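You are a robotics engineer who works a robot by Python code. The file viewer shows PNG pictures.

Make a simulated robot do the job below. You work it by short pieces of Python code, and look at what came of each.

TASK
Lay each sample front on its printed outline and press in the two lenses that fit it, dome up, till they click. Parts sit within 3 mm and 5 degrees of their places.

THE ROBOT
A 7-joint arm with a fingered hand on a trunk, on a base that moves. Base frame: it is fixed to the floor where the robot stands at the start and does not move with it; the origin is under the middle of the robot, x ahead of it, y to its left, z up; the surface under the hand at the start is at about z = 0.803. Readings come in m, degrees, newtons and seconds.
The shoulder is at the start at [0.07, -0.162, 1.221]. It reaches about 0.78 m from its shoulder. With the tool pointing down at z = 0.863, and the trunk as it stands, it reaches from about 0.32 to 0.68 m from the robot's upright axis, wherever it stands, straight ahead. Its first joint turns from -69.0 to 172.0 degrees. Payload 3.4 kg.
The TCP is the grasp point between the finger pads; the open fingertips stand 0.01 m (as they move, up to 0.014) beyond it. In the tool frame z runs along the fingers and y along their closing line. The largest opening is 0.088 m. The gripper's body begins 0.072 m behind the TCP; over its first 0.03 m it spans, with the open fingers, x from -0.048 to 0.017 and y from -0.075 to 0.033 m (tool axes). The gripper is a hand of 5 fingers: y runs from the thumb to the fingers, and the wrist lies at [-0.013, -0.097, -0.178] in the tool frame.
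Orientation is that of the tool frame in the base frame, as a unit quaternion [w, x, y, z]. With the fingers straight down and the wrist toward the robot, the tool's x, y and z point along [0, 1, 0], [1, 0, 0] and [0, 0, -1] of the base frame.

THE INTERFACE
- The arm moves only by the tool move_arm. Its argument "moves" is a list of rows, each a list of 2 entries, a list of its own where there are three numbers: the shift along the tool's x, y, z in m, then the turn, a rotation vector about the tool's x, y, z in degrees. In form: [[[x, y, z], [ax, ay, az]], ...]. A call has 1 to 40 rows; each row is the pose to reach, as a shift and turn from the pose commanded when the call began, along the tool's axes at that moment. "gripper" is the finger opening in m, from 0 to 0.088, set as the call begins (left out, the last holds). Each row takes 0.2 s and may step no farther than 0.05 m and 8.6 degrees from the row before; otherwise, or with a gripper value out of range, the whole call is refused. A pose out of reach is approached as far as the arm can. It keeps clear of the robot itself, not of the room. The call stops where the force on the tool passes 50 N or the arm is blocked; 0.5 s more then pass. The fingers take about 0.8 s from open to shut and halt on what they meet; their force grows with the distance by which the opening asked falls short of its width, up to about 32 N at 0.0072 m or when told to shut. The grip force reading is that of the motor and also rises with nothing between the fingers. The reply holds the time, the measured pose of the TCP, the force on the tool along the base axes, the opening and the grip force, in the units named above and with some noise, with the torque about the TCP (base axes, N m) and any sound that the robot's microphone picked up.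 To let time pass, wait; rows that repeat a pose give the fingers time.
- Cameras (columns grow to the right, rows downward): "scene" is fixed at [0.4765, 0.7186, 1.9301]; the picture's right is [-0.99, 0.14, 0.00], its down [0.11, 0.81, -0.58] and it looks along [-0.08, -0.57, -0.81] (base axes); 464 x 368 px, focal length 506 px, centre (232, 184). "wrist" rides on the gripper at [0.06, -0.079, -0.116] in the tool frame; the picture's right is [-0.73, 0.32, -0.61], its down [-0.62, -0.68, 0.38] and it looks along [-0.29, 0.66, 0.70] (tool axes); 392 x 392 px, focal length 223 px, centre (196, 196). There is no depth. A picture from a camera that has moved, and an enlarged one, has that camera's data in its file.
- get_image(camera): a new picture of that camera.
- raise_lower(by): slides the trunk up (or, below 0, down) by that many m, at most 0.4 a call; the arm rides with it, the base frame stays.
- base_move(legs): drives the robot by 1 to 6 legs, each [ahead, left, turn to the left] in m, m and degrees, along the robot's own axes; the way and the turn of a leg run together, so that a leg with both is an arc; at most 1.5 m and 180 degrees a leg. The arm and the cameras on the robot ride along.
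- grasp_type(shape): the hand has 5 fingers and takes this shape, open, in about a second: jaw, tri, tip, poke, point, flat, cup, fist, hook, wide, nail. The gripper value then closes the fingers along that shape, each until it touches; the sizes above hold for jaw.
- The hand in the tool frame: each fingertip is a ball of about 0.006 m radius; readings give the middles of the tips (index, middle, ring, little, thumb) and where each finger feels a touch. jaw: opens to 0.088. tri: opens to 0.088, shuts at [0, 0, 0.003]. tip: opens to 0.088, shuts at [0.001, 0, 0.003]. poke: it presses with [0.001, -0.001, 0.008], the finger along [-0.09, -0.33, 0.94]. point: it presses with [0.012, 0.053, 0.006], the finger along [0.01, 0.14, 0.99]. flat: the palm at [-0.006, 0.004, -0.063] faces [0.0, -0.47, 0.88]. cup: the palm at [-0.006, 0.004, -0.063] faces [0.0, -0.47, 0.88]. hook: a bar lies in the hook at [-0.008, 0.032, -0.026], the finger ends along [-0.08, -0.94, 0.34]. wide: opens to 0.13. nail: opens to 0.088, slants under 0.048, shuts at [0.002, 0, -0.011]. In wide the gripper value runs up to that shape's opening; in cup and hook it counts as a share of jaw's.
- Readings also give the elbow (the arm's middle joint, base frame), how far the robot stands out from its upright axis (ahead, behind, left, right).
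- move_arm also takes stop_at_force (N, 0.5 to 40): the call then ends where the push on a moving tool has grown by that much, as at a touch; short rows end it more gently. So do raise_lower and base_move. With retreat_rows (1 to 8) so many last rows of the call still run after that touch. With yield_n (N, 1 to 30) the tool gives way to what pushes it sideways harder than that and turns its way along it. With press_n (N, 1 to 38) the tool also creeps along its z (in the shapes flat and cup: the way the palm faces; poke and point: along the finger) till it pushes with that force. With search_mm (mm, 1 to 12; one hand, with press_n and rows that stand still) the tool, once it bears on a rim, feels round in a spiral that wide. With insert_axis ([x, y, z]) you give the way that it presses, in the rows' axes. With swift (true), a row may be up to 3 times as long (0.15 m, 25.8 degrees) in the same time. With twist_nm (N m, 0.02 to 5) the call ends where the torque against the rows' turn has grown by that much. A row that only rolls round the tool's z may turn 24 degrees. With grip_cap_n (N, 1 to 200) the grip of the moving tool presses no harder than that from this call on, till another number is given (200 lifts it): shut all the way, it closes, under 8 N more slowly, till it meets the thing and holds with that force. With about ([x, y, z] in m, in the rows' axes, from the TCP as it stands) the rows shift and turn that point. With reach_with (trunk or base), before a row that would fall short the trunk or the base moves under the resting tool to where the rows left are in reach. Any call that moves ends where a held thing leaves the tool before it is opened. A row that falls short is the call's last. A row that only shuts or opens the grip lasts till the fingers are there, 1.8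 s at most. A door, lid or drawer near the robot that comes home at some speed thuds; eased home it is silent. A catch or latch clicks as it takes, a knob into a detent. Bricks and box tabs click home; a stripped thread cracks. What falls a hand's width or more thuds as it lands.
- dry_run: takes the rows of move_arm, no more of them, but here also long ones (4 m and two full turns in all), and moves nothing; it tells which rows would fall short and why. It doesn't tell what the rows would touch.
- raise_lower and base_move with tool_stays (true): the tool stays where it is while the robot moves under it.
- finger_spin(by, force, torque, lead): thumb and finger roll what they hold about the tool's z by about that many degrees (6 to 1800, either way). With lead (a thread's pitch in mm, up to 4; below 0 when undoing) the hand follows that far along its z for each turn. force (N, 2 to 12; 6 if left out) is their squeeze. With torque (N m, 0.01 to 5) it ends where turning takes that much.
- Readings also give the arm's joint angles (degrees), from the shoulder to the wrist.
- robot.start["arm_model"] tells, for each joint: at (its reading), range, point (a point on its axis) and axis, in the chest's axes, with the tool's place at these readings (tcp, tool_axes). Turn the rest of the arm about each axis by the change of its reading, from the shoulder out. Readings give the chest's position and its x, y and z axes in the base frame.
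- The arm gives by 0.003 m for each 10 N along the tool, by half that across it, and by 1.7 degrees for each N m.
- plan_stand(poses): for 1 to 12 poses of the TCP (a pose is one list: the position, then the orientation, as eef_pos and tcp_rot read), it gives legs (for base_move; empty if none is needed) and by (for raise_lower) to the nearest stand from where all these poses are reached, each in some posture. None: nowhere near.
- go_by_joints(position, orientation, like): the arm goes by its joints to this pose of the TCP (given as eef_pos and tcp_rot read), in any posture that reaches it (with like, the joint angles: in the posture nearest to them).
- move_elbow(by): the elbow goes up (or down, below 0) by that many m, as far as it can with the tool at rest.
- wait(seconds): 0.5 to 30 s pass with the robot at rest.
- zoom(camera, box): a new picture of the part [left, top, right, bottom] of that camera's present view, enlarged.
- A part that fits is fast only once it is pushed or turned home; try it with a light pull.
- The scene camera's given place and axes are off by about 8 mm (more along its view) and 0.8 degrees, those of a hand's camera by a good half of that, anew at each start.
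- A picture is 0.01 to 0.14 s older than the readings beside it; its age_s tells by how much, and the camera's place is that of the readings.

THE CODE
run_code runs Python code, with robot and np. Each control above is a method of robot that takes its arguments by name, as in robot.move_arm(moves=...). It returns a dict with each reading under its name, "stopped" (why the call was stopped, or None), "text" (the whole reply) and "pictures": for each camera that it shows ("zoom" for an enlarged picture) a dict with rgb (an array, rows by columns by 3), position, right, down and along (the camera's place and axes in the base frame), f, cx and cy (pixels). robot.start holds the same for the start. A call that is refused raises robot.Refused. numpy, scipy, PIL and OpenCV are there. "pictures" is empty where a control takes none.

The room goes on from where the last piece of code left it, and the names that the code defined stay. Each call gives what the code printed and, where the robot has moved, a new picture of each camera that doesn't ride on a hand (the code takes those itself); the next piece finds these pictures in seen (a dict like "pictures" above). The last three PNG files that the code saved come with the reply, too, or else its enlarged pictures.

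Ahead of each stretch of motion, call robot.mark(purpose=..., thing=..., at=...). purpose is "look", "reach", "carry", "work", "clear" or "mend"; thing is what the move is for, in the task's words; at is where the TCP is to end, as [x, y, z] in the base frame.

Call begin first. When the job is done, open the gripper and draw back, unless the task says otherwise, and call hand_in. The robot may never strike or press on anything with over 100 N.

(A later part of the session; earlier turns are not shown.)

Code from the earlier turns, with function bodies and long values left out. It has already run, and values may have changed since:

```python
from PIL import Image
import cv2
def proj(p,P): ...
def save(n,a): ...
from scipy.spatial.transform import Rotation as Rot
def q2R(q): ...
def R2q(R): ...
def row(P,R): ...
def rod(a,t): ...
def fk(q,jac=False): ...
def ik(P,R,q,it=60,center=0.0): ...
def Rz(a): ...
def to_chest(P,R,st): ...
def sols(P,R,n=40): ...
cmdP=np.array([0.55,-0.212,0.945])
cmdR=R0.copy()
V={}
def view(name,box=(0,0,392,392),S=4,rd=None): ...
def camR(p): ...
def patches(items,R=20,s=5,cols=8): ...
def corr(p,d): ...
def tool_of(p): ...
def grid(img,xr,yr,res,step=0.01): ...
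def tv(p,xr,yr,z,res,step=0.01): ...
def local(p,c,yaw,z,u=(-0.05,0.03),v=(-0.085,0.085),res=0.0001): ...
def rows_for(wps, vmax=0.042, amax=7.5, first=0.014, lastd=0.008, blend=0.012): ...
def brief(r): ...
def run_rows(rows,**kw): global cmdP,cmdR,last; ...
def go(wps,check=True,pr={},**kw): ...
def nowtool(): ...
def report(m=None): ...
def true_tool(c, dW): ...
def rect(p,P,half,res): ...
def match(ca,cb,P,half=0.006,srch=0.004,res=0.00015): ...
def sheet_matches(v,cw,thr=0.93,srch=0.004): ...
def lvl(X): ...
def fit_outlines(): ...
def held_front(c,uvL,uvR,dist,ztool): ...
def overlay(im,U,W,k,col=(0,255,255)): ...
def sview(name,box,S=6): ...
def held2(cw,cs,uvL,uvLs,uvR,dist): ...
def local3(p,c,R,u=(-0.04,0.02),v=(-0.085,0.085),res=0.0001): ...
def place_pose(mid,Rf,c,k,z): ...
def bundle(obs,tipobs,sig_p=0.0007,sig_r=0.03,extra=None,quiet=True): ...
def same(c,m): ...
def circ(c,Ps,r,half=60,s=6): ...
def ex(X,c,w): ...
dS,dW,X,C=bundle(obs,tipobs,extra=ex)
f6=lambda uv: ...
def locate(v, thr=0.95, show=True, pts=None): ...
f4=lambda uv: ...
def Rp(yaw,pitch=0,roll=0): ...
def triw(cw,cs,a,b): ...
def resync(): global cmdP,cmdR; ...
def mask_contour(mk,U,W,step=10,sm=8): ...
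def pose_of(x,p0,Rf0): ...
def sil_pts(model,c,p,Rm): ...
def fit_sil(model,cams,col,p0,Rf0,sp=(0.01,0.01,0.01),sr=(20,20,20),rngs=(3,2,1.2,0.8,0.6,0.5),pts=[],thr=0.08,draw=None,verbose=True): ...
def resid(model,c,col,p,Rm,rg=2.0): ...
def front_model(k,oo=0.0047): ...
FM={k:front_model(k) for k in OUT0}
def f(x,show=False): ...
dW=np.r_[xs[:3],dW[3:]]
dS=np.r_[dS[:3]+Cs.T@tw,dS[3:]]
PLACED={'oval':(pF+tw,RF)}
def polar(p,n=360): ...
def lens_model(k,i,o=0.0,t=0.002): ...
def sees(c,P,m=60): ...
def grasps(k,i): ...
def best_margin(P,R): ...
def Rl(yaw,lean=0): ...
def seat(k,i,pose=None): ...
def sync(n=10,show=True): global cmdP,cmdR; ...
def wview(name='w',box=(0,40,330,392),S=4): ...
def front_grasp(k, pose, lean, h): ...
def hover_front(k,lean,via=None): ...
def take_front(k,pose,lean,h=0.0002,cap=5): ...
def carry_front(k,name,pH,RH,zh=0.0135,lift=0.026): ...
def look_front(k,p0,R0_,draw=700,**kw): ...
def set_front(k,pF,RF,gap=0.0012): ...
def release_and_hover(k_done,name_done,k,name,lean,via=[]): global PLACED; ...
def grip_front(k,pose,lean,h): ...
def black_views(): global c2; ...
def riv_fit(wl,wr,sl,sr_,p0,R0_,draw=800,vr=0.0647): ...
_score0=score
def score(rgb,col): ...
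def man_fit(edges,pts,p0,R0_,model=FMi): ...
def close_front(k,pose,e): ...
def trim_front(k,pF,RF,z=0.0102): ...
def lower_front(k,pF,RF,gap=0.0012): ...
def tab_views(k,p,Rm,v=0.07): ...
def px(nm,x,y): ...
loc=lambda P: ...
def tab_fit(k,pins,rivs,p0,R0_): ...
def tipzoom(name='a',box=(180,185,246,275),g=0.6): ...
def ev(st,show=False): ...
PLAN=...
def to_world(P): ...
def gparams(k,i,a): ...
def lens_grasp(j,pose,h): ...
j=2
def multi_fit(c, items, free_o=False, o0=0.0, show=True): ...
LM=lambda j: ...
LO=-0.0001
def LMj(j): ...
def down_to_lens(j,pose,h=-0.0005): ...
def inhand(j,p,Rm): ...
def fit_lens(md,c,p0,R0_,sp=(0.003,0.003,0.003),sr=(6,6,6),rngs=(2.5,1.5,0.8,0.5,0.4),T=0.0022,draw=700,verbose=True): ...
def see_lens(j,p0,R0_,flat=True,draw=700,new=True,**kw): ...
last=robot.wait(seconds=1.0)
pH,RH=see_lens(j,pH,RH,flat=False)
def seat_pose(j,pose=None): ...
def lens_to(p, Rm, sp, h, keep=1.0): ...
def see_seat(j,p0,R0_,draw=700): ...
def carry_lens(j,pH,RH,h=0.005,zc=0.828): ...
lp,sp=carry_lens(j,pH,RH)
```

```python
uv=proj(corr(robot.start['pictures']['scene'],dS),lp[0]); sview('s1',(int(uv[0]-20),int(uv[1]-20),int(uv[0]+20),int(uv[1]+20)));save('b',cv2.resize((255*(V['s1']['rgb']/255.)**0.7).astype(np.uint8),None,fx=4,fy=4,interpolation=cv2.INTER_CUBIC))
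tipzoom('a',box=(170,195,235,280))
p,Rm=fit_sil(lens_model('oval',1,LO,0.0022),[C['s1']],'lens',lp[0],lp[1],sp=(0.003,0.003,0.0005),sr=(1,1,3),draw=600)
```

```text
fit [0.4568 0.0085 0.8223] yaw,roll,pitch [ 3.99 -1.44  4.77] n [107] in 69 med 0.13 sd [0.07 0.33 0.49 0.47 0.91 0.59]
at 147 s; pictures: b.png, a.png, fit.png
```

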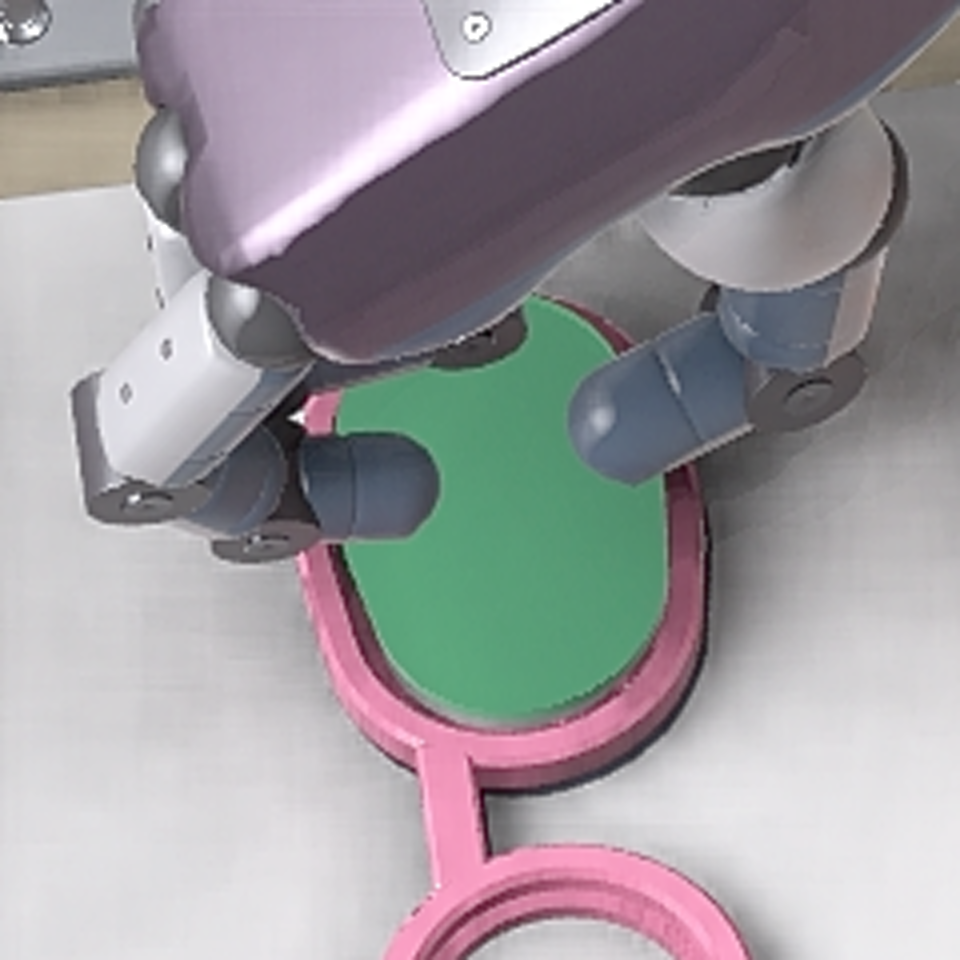

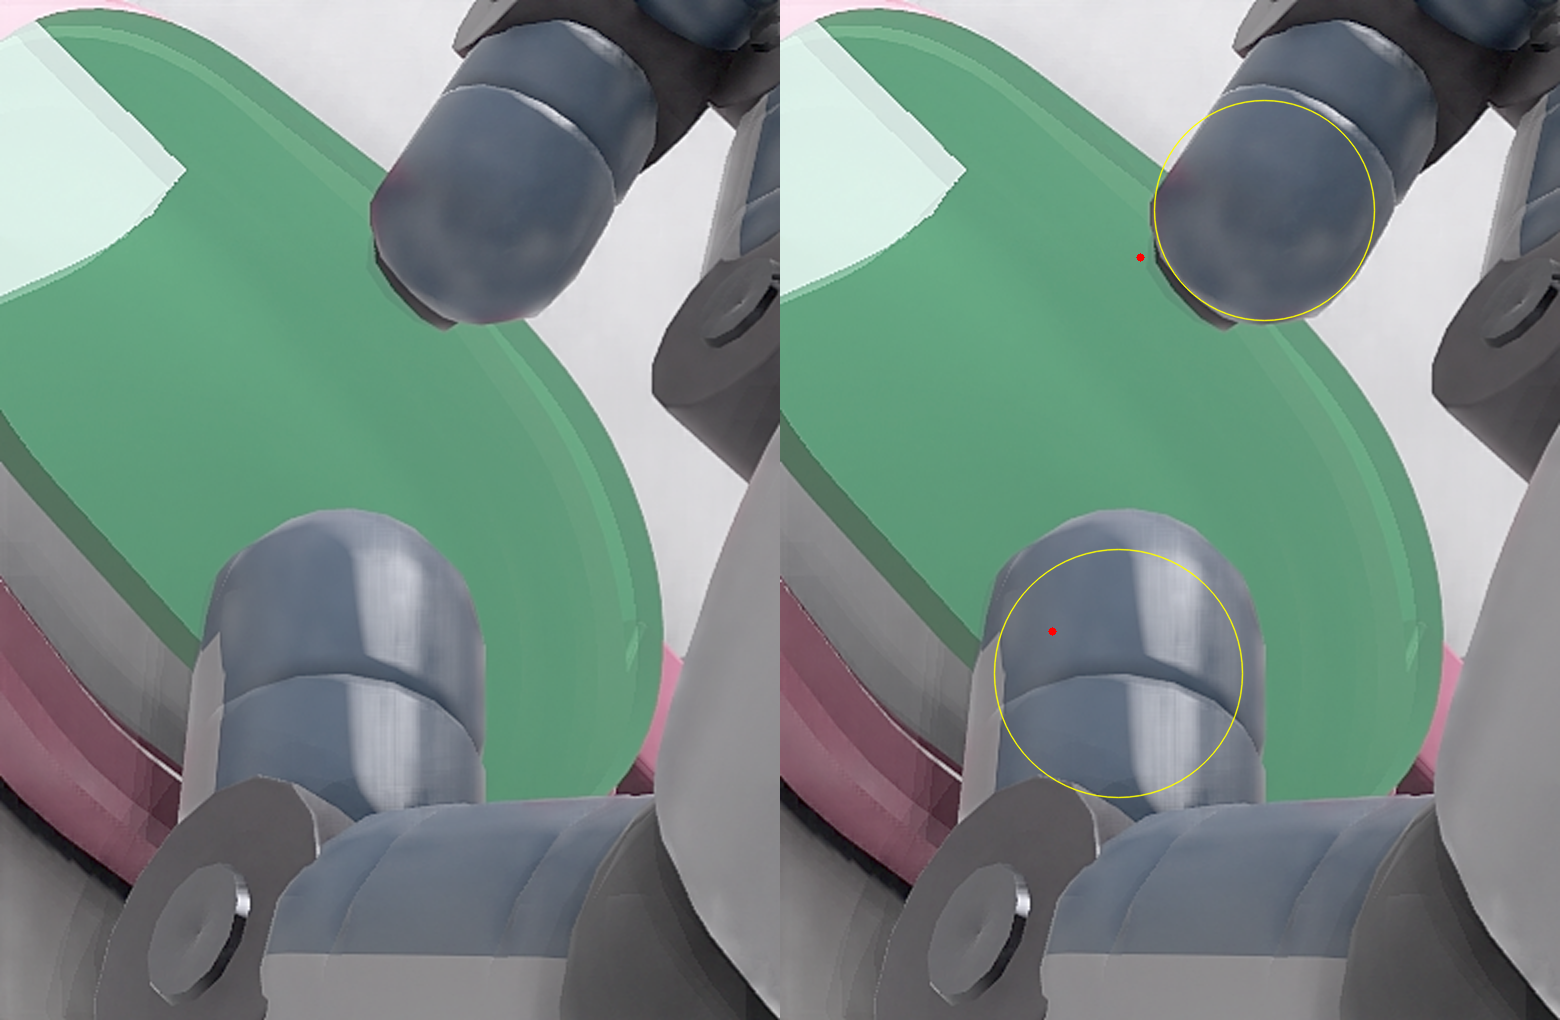

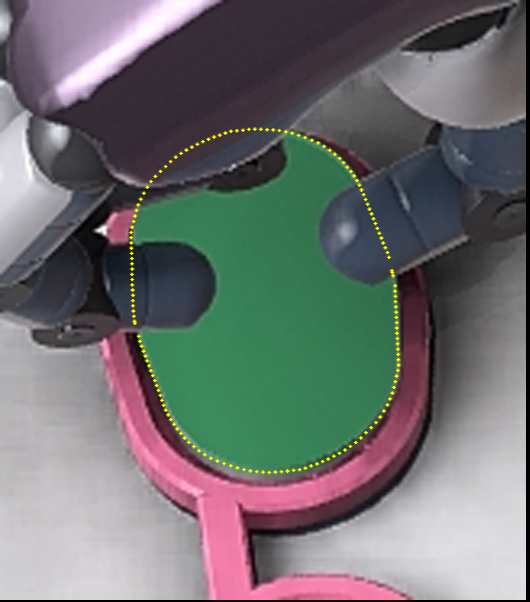

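```python
Re=Rot.from_euler('ZXY',[4.1,-2.0,2.5],degrees=True).as_matrix()
P1,R1=lens_to(lp[0],Re,sp,0.0008,keep=0.7)
run_rows([row(np.r_[P1[:2],cmdP[2]*0.7+P1[2]*0.3],R1),row(np.r_[P1[:2],cmdP[2]*0.25+P1[2]*0.75],R1),row(P1,R1)]); report()
lp,sp=see_seat(j,sp[0]+[0,0,0.003],sp[1])
```

```text
clock 148.2 | eef_pos [0.4601, 0.0024, 0.8109] | ft_force [0.9, -0.2, 0.1] | finger_gap 0.0094 | gripper_force 2.6 | joint [15.0, 39.7, -52.8, 100.4, -6.5, -67.4, 80.0] | tips [0.0029, 0.0067, -0.0118] [0.0018, -0.0146, -0.011] | stopped None
   >> touch: [[0.0062, 0.0027, -0.007], -, -, -, [0.0026, -0.0122, -0.006]]
   >> joints allow a turn about the tool's z of: [20.0, -70.0]
tool by camera - cmd (mm) [-0.6212  0.751   0.2915] deg [0.248  0.1139 0.0004] | reading-cmd [ 0.024   0.8879 -0.6048] [ 0.1923  0.1262 -0.1251]
multi: seen-known [0.29 0.39 0.22] o -0.00 [294, 193, 0, 0] med 0.21
fit [0.4662 0.0427 0.8153] yaw,roll,pitch [-0.14 -0.14  0.08] n [292] in 170 med 0.16 sd [0.13 0.07 0.13 0.05 0.05 0.1 ]
lens [0.4565 0.0076 0.8199] yaw,roll,pitch [-0.74 -1.13  4.82] n 120 / 165 in 90 med 0.04 sd [0.37 0.14 0.39 0.46 0.26 0.91]
grasp point (lens top edge) in tool [ 5.37 -1.73 -8.43] lens turn in tool [10.1  0.7 -3. ]
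lens - seat (mm) [-0.66  0.33  2.94] turn [-0.6 -1.1  4.8]
at 148 s; pictures: scene, a.png, fit.png
```

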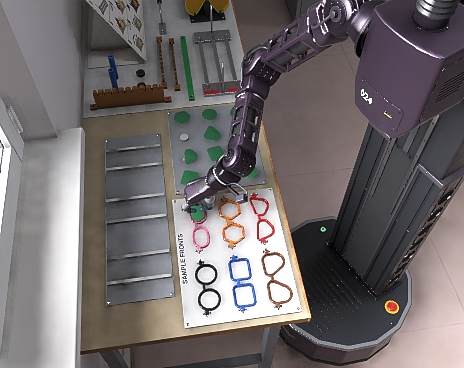

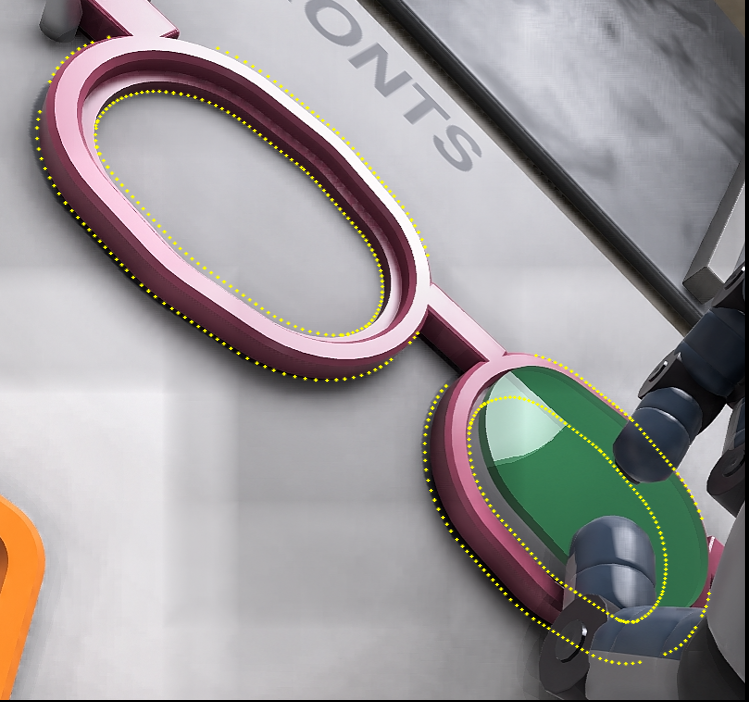

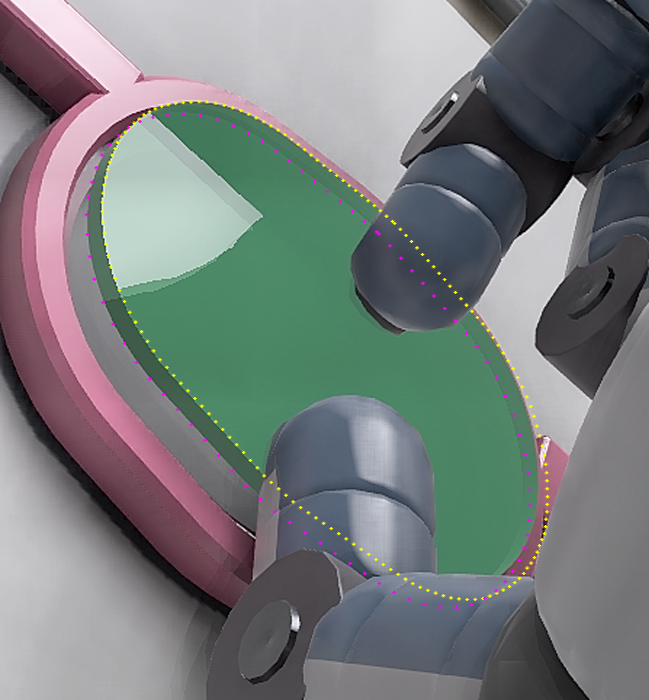

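```python
P1=cmdP+cmdR@[0,0.0015,0]+[0,0,-0.0018]
run_rows([row(P1,cmdR)]*2,gripper=0.018); report()
lp,sp=see_seat(j,lp[0]-[0,0,0.002],lp[1])
```

```text
clock 149.1 | eef_pos [0.4612, 0.0032, 0.8093] | ft_force [-0.2, -0.1, 0.1] | finger_gap 0.0198 | gripper_force 0.0 | joint [15.1, 39.5, -52.8, 99.7, -6.6, -67.0, 79.9] | tips [0.0022, 0.0159, -0.0117] [0.002, -0.0154, -0.0121] | stopped None
   >> touch: [-, -, -, -, [0.002, -0.0147, -0.0062]]
   >> joints allow a turn about the tool's z of: [20.0, -70.0]
tool by camera - cmd (mm) [-0.4699 -0.1727  0.098 ] deg [ 0.2584  0.0796 -0.131 ] | reading-cmd [-0.3641  1.5604 -0.5443] [ 0.1923  0.1262 -0.1251]
multi: seen-known [ 0.71 -1.04 -0.48] o -0.00 [296, 187, 0, 0] med 0.15
fit [0.4668 0.0415 0.815 ] yaw,roll,pitch [-0.29 -0.12  0.08] n [285] in 146 med 0.17 sd [0.13 0.07 0.15 0.05 0.05 0.09]
lens [0.4554 0.0061 0.8187] yaw,roll,pitch [-0.16 -1.56 -1.53] n 130 / 165 in 80 med 0.08 sd [0.42 0.19 0.47 0.54 0.43 0.91]
grasp point (lens top edge) in tool [ 4.96 -4.48 -9.27] lens turn in tool [ 3.9 -0.5 -3.7]
lens - seat (mm) [-2.28  0.11  1.99] turn [ 0.1 -1.6 -1.5]
at 149 s; pictures: scene, a.png, fit.png
```

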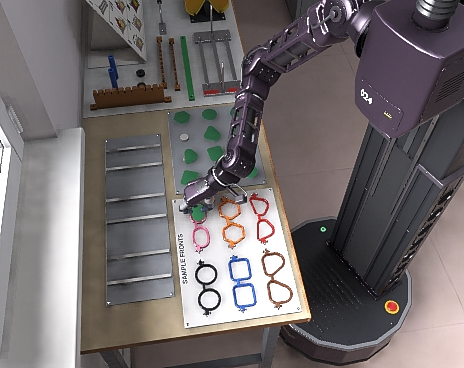

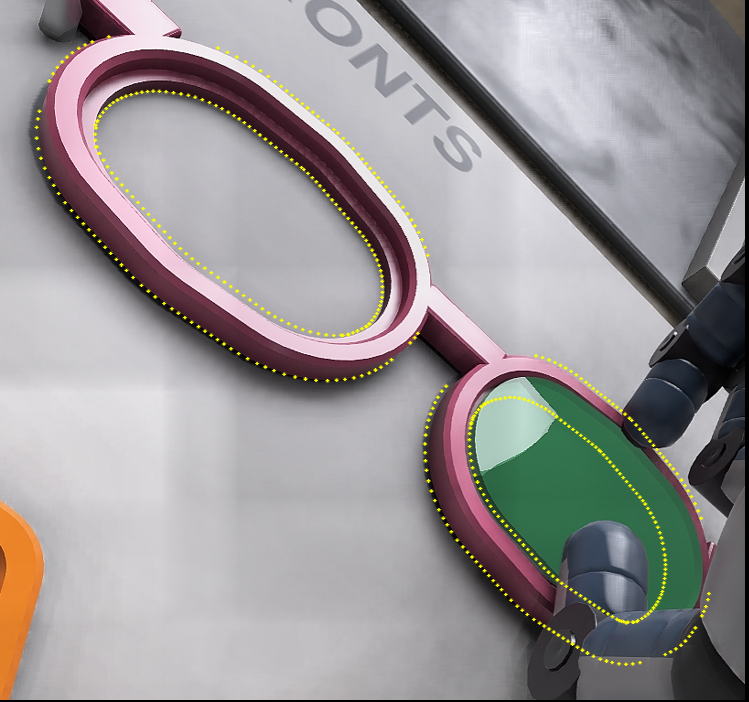

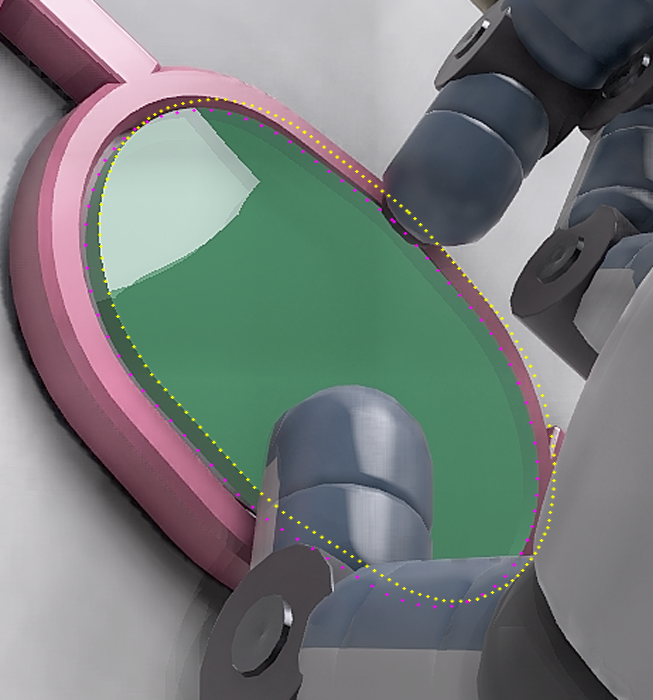

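```python
def see_scene(p,hw=20,name='b',g=0.7,S=4):
    uv=proj(corr(robot.start['pictures']['scene'],dS),p); sview('s1',(int(uv[0]-hw),int(uv[1]-hw),int(uv[0]+hw),int(uv[1]+hw)))
    if name: save(name,cv2.resize((255*(V['s1']['rgb']/255.)**g).astype(np.uint8),None,fx=S,fy=S,interpolation=cv2.INTER_CUBIC))
see_scene(lp[0])
p,Rm=see_lens(j,np.array([0.4567,0.0062,0.8172]),Rot.from_euler('ZXY',[-1,-1,7],degrees=True).as_matrix(),flat=False,rngs=(1.2,0.8,0.5,0.4),draw=900); inhand(j,p,Rm); print((p-sp[0]-[0,0,0.0022])*1e3)
tipzoom('a',box=(160,195,235,285))
```

```text
lens [0.4563 0.0066 0.818 ] yaw,roll,pitch [ 0.18 -0.1   4.73] n 125 / 165 in 98 med 0.04 sd [0.38 0.16 0.41 0.54 0.28 0.89]
grasp point (lens top edge) in tool [ 5.39 -3.59 -8.54] lens turn in tool [10.   1.7 -4. ]
[-1.3587  0.6137  1.3327]
at 149 s; pictures: b.png, fit.png, a.png
```

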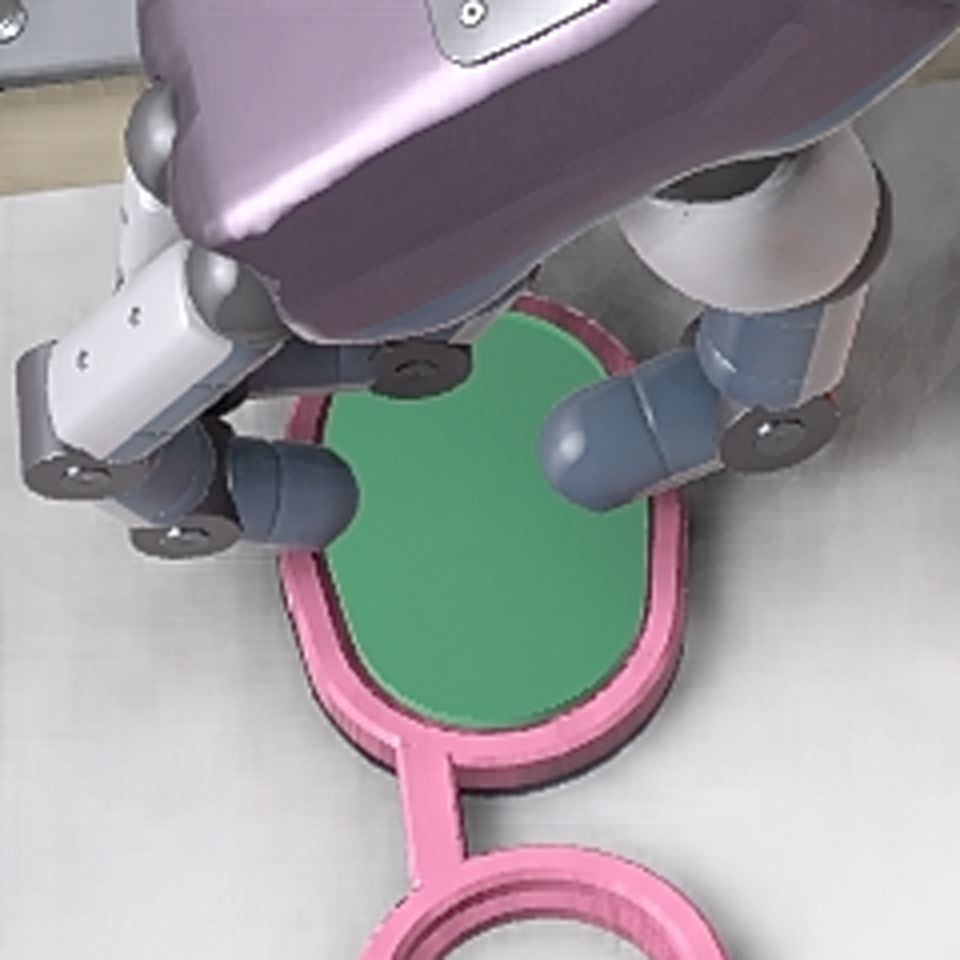

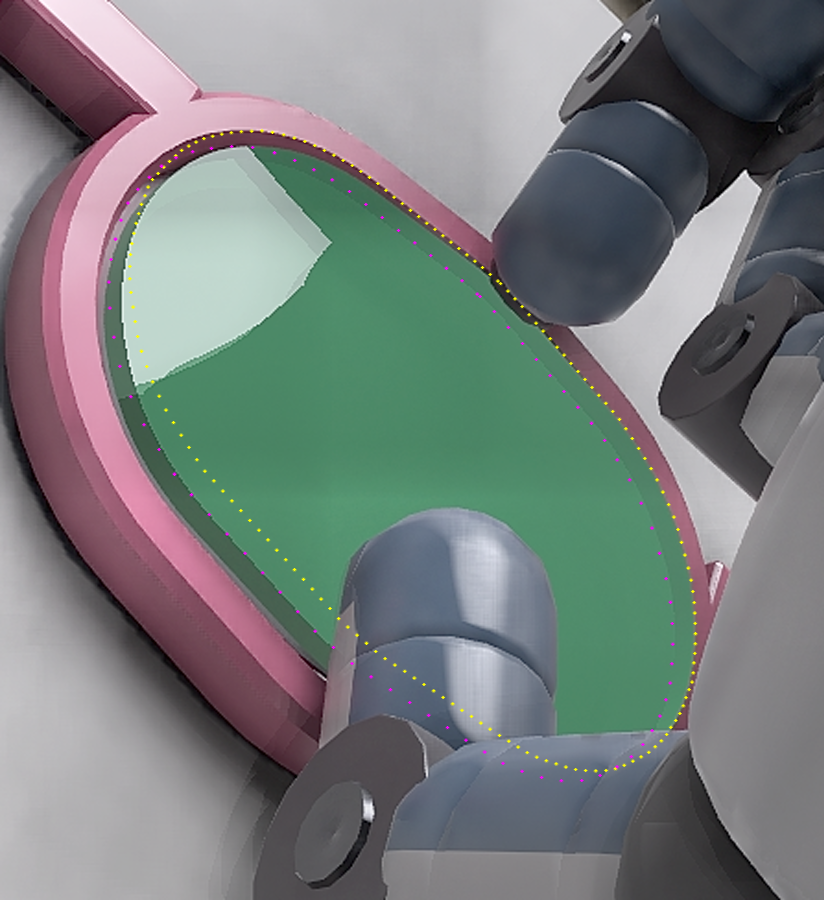

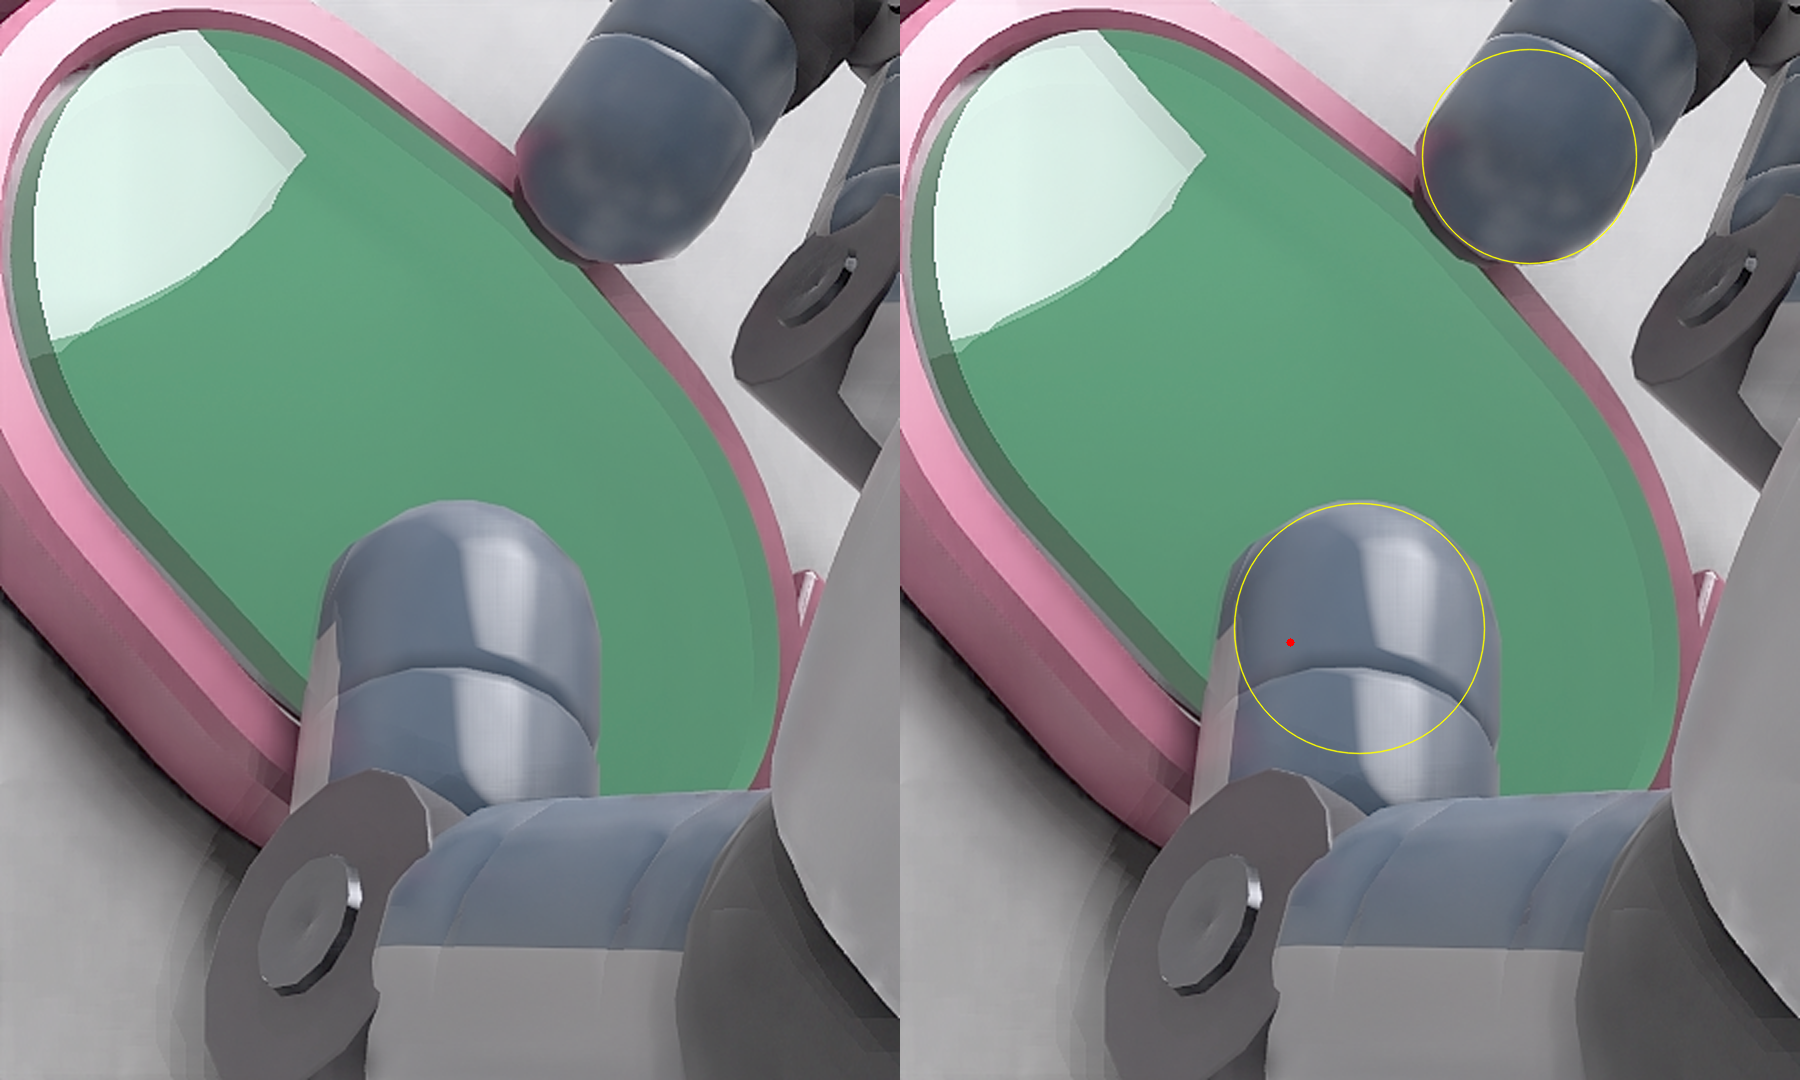

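```python
def score(rgb,col):
    if col=='lum': return cv2.GaussianBlur(-np.log(rgb.astype(np.float32).mean(2)+15)/2.5,(0,0),0.8)
    if col=='hue':
        f=cv2.GaussianBlur(rgb.astype(np.float32),(0,0),0.6); s=(f[...,1]-np.maximum(f[...,0],f[...,2]))/(f[...,1]+25)
        return cv2.GaussianBlur(np.clip(s,-0.02,0.07)*5,(0,0),0.7)
    return _score0(rgb,col)
def see_lens(j,p0,R0_,flat=True,draw=700,new=True,scene=False):
    if new: wview(box=(60,110,280,330),S=5)
    k,i,a=PLAN[j]; sr=(0.2,0.2,5) if flat else (8,8,8)
    p,Rm=fit_sil(lens_model(k,i,LO,0.0022),[C['w']],'hue',p0,R0_,sp=(0.003,0.003,0.003),sr=sr,rngs=(3,2,1.2,0.8,0.6),verbose=False)
    p2,R2=fit_lens(LMj(j),C['w'],p,Rm,sr=(0.2,0.2,3) if flat else (3,3,3),sp=(0.002,)*3,draw=draw,rngs=(0.5,0.4,0.3,0.3))
    if np.linalg.norm(p2-p)>0.001: print('   (outline fit differs by',np.round((p-p2)*1e3,1),np.round(Rot.from_matrix(Rm).as_euler('ZXY',degrees=True),1),')')
    return p2,R2
p,Rm=see_lens(j,np.array([0.4567,0.0062,0.8172]),Rot.from_euler('ZXY',[-1,-1,3],degrees=True).as_matrix(),flat=False,draw=900); inhand(j,p,Rm); print((p-sp[0]-[0,0,0.0022])*1e3)
save('a',np.dstack([np.clip(score(C['w']['rgb'],'hue')*500+60,0,255).astype(np.uint8)]*3))
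_=fit_sil(lens_model('oval',1,LO,0.0022),[C['s1']],'lens',p,Rm,sp=(0.003,0.003,0.0002),sr=(0.5,0.5,3))
```

```text
lens [0.4564 0.0057 0.8166] yaw,roll,pitch [ 0.76 -0.43  1.11] n 142 / 165 in 121 med 0.04 sd [0.34 0.15 0.38 0.41 0.29 0.74]
grasp point (lens top edge) in tool [ 4.48 -3.7  -7.11] lens turn in tool [ 6.4  0.9 -4.6]
[-1.2584 -0.3202 -0.0845]
fit [0.4559 0.0061 0.8166] yaw,roll,pitch [-0.05 -0.29  1.16] n [120] in 69 med 0.17 sd [0.07 0.18 0.2  0.47 0.48 0.56]
at 149 s; pictures: fit.png, a.png
```

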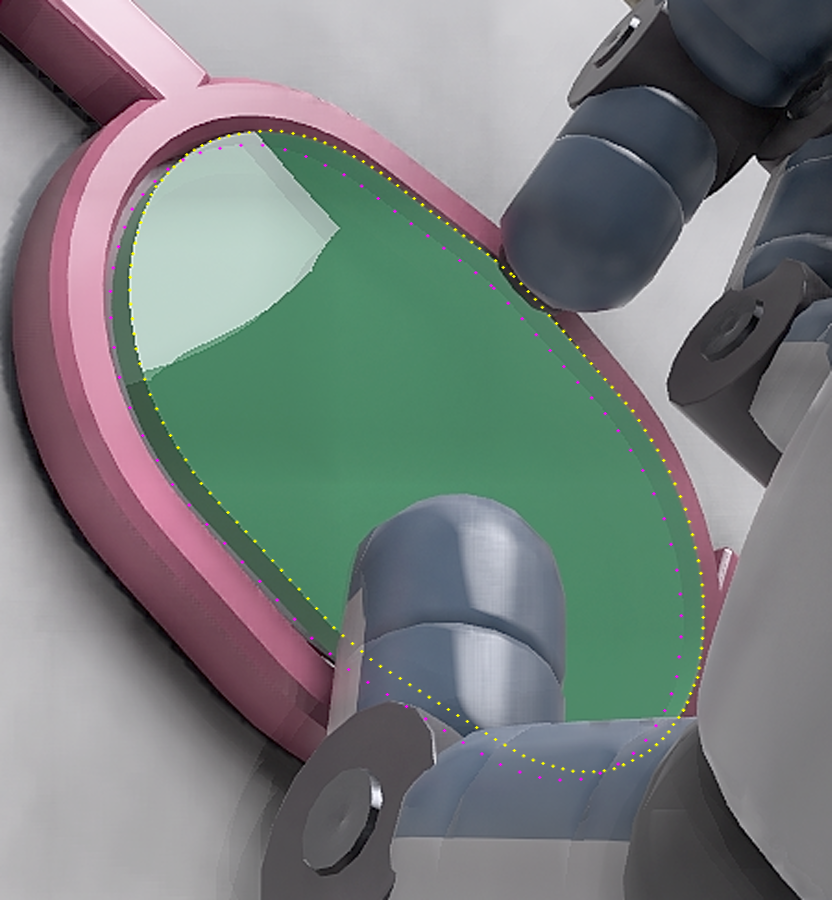

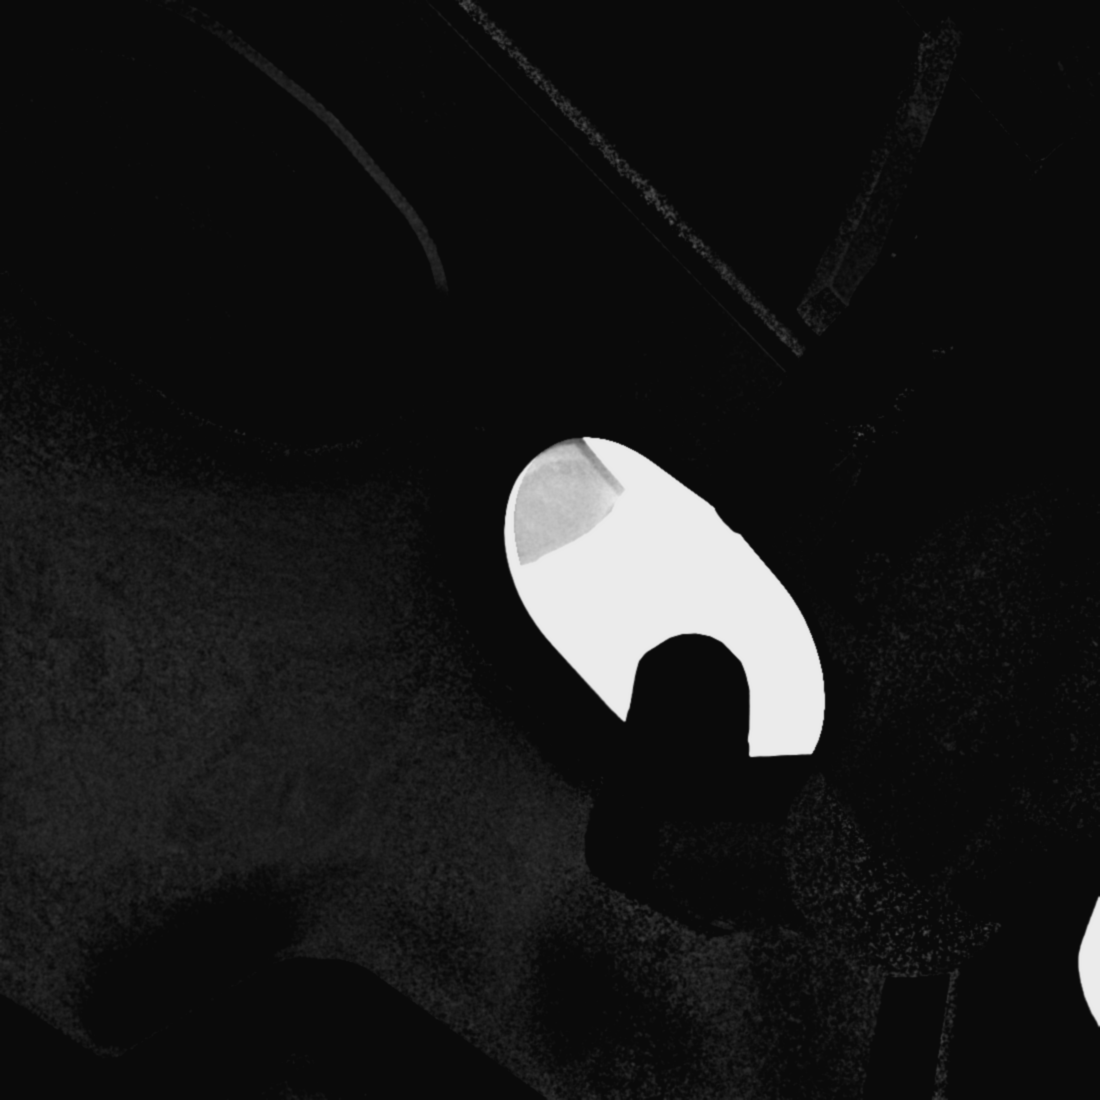

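```python
robot.mark(purpose='mend',thing='oval lens',at=[float(cmdP[0]+0.001),float(cmdP[1]),float(cmdP[2]-0.002)])
P1=cmdP+[0.0012,0.0002,-0.0019]
run_rows([row(cmdP+[0.0012,0.0002,-0.0006],cmdR),row(P1,cmdR),row(P1,cmdR),row(P1,cmdR)]); report()
lp,sp=see_seat(j,p+[0.001,0,-0.001],Rm)
```

```text
clock 150.0 | eef_pos [0.4606, 0.002, 0.8076] | ft_force [-0.3, -0.1, 0.5] | finger_gap 0.0198 | gripper_force 0.0 | joint [15.1, 39.4, -52.7, 99.3, -6.7, -66.6, 79.9] | tips [0.0022, 0.0159, -0.0117] [0.002, -0.0154, -0.0121] | stopped None
   >> mean force: [-0.22, -0.35, 0.17]
   >> touch: [-, -, -, -, [0.0011, -0.0218, -0.0069]]
   >> joints allow a turn about the tool's z of: [20.0, -70.0]
tool by camera - cmd (mm) [-3.2702  0.1187  0.1637] deg [ 0.2354  0.1751 -0.0493] | reading-cmd [-2.1641  0.1604 -0.3443] [ 0.1923  0.1262 -0.1251]
multi: seen-known [-1.75 -0.11 -0.02] o -0.00 [276, 179, 0, 0] med 0.17
fit [0.4638 0.0421 0.8151] yaw,roll,pitch [-0.37 -0.13  0.07] n [282] in 133 med 0.23 sd [0.18 0.1  0.17 0.05 0.05 0.1 ]
lens [0.4556 0.0064 0.8149] yaw,roll,pitch [ 2.65 -0.08  2.45] n 140 / 165 in 102 med 0.06 sd [0.39 0.17 0.44 0.46 0.33 0.84]
grasp point (lens top edge) in tool [ 4.63 -2.95 -7.16] lens turn in tool [ 7.6  1.5 -6.4]
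lens - seat (mm) [ 0.86 -0.25 -1.97] turn [ 3.  -0.1  2.5]
at 150 s; pictures: scene, a.png, fit.png
```

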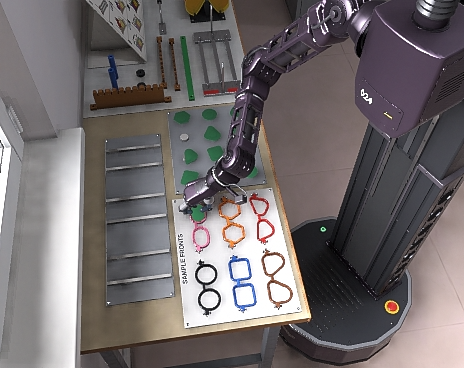

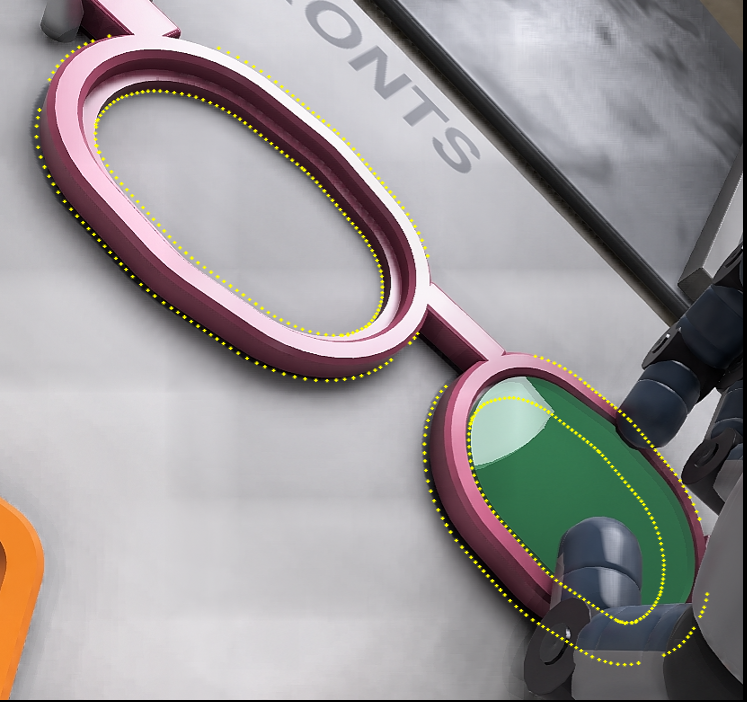

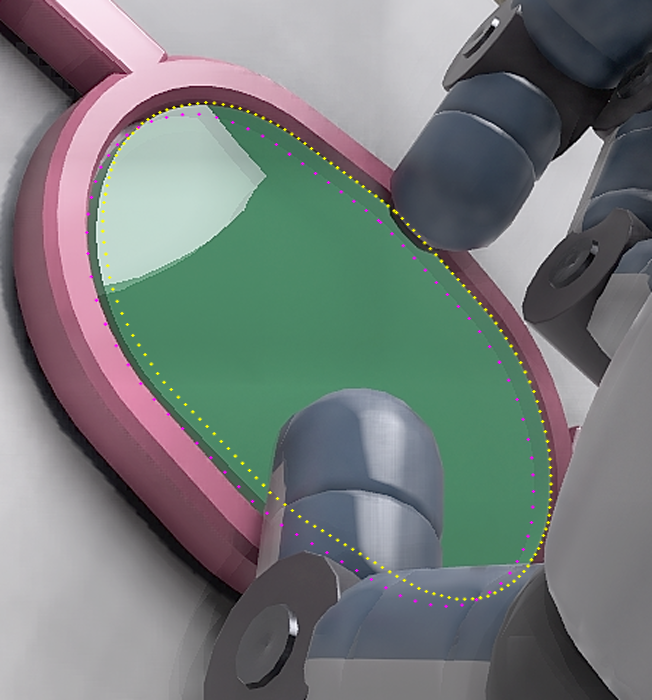

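```python
run_rows([row(cmdP,cmdR)],gripper=0.031); report()
lp,sp=see_seat(j,lp[0],sp[1]); see_scene(lp[0])
```

```text
clock 150.8 | eef_pos [0.4623, 0.0033, 0.8086] | ft_force [3.9, 0.6, 0.2] | finger_gap 0.0342 | gripper_force 0.0 | joint [15.2, 39.4, -52.7, 99.2, -6.5, -66.6, 79.9] | tips [0.0007, 0.0224, -0.0109] [0.0009, -0.0212, -0.0126] | stopped None
   >> mean force: [2.1, 0.23, 1.1]
   >> touch: [-, -, -, -, [0.0036, -0.0247, -0.007]]
   >> joints allow a turn about the tool's z of: [20.0, -70.0]
tool by camera - cmd (mm) [ 0.323  -0.1059  0.8716] deg [ 0.238   0.1074 -0.1892] | reading-cmd [-0.4641  1.4604  0.6557] [ 0.1955  0.1217 -0.2026]
multi: seen-known [ 0.18 -0.69 -0.73] o -0.00 [283, 168, 0, 0] med 0.16
fit [0.4654 0.0419 0.8148] yaw,roll,pitch [-0.23 -0.12  0.08] n [274] in 169 med 0.12 sd [0.14 0.07 0.14 0.05 0.05 0.1 ]
lens [0.4561 0.0056 0.8154] yaw,roll,pitch [ 1.1   0.13 -0.01] n 134 / 165 in 121 med 0.04 sd [0.38 0.17 0.43 0.41 0.32 0.73]
grasp point (lens top edge) in tool [ 4.28 -6.07 -7.23] lens turn in tool [ 5.2  1.4 -5. ]
lens - seat (mm) [-0.29 -0.79 -1.12] turn [ 1.3  0.1 -0. ]
at 151 s; pictures: scene, a.png, fit.png, b.png
```

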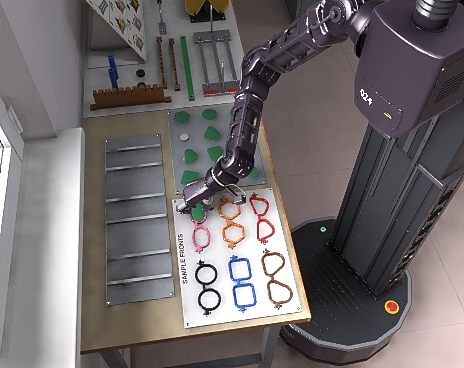

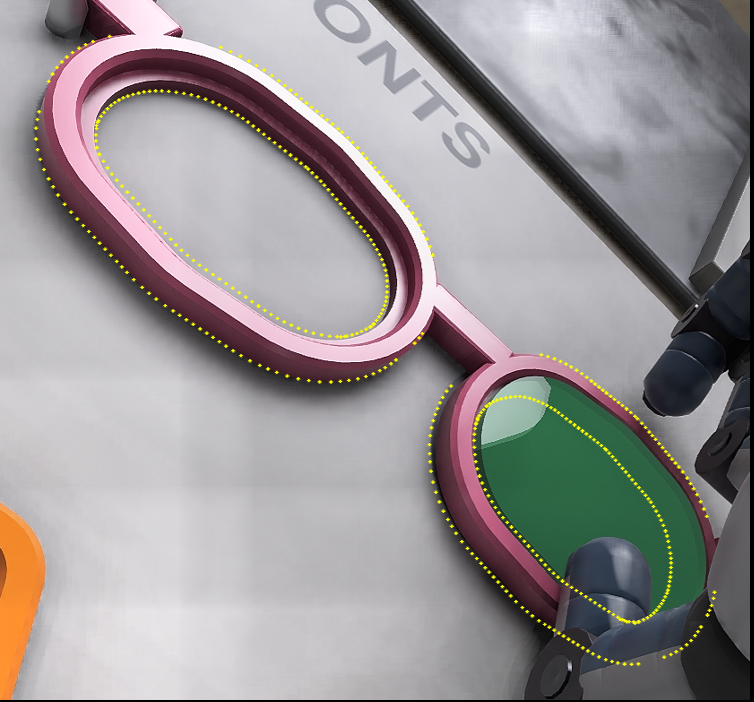

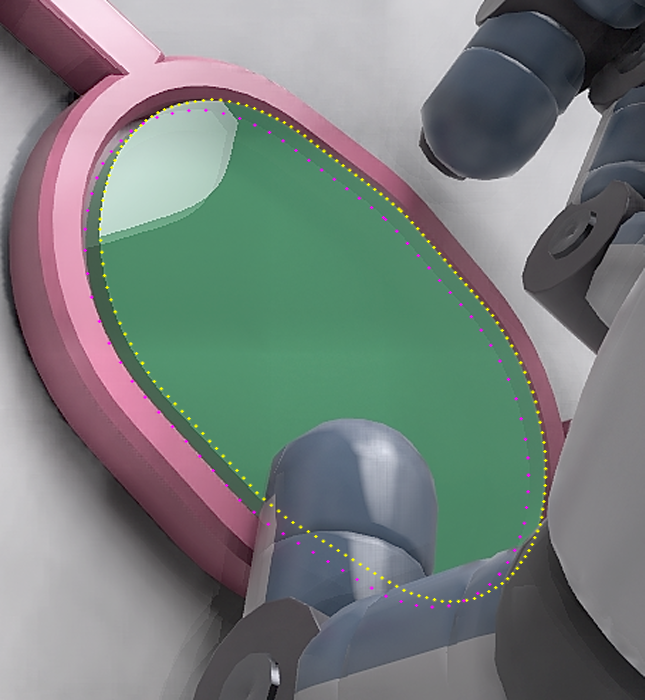

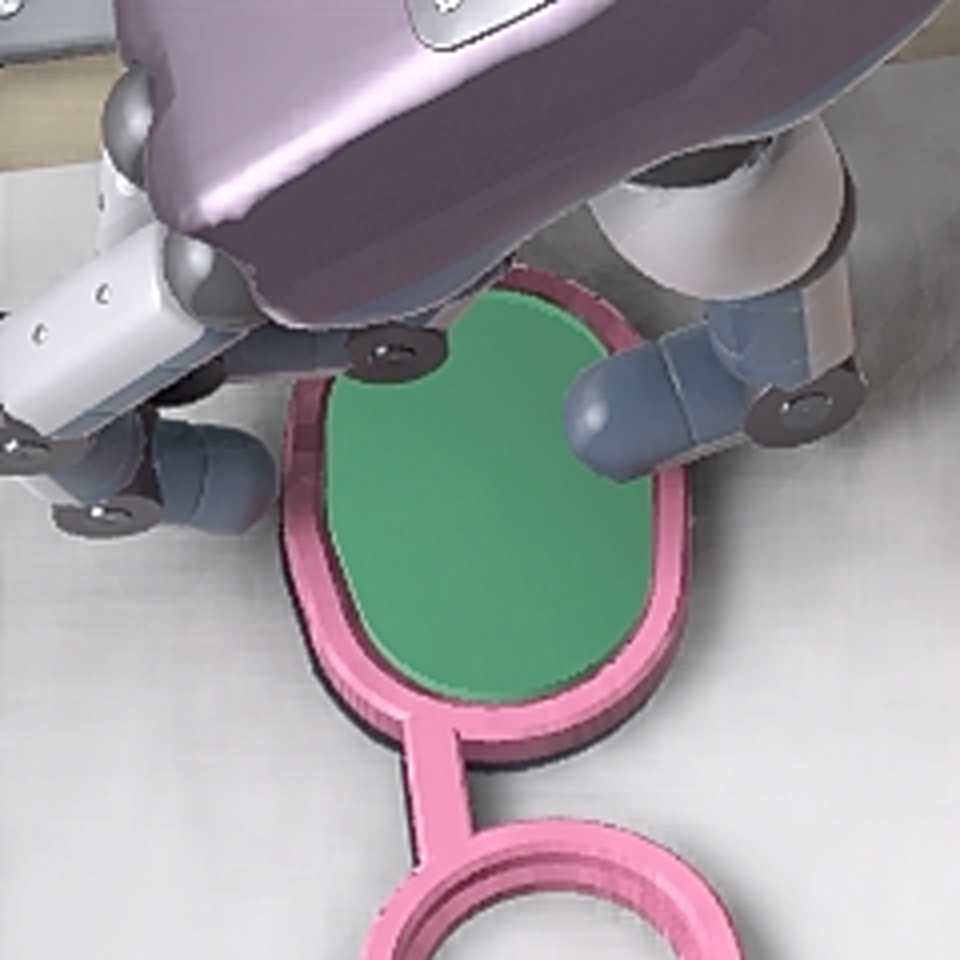

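```python
run_rows([row(cmdP+[0,0,0.0007],cmdR)]*2,gripper=0.041); report()
lp,sp=see_seat(j,lp[0],sp[1]); see_scene(lp[0])
```

```text
clock 152.4 | eef_pos [0.4685, 0.0019, 0.8102] | ft_force [12.9, 1.3, 3.6] | finger_gap 0.045 | gripper_force 0.2 | joint [15.6, 39.4, -52.4, 99.2, -6.3, -66.7, 79.7] | tips [-0.0002, 0.0271, -0.0114] [0.0011, -0.0244, -0.0092] | stopped None
   >> touch: [-, -, -, -, [0.0043, -0.0282, -0.004]]
   >> joints allow a turn about the tool's z of: [20.0, -70.0]
tool by camera - cmd (mm) [ 4.6969 -0.0438  2.1458] deg [ 0.2456 -0.0646 -0.3424] | reading-cmd [5.7359 0.0604 1.5557] [ 0.1257  0.0359 -0.3675]
multi: seen-known [-0.12 -0.74 -0.81] o -0.00 [297, 134, 0, 0] med 0.20
fit [0.4652 0.0417 0.8148] yaw,roll,pitch [-0.01 -0.12  0.08] n [307] in 168 med 0.16 sd [0.12 0.07 0.13 0.05 0.05 0.08]
lens [0.4561 0.0054 0.8148] yaw,roll,pitch [1.86 0.81 0.06] n 131 / 165 in 123 med 0.03 sd [0.36 0.17 0.45 0.4  0.34 0.69]
grasp point (lens top edge) in tool [  4.37 -10.62  -5.15] lens turn in tool [ 5.3  2.2 -5.8]
lens - seat (mm) [-0.19 -0.79 -1.65] turn [1.9 0.8 0.1]
at 152 s; pictures: scene, a.png, fit.png, b.png
```

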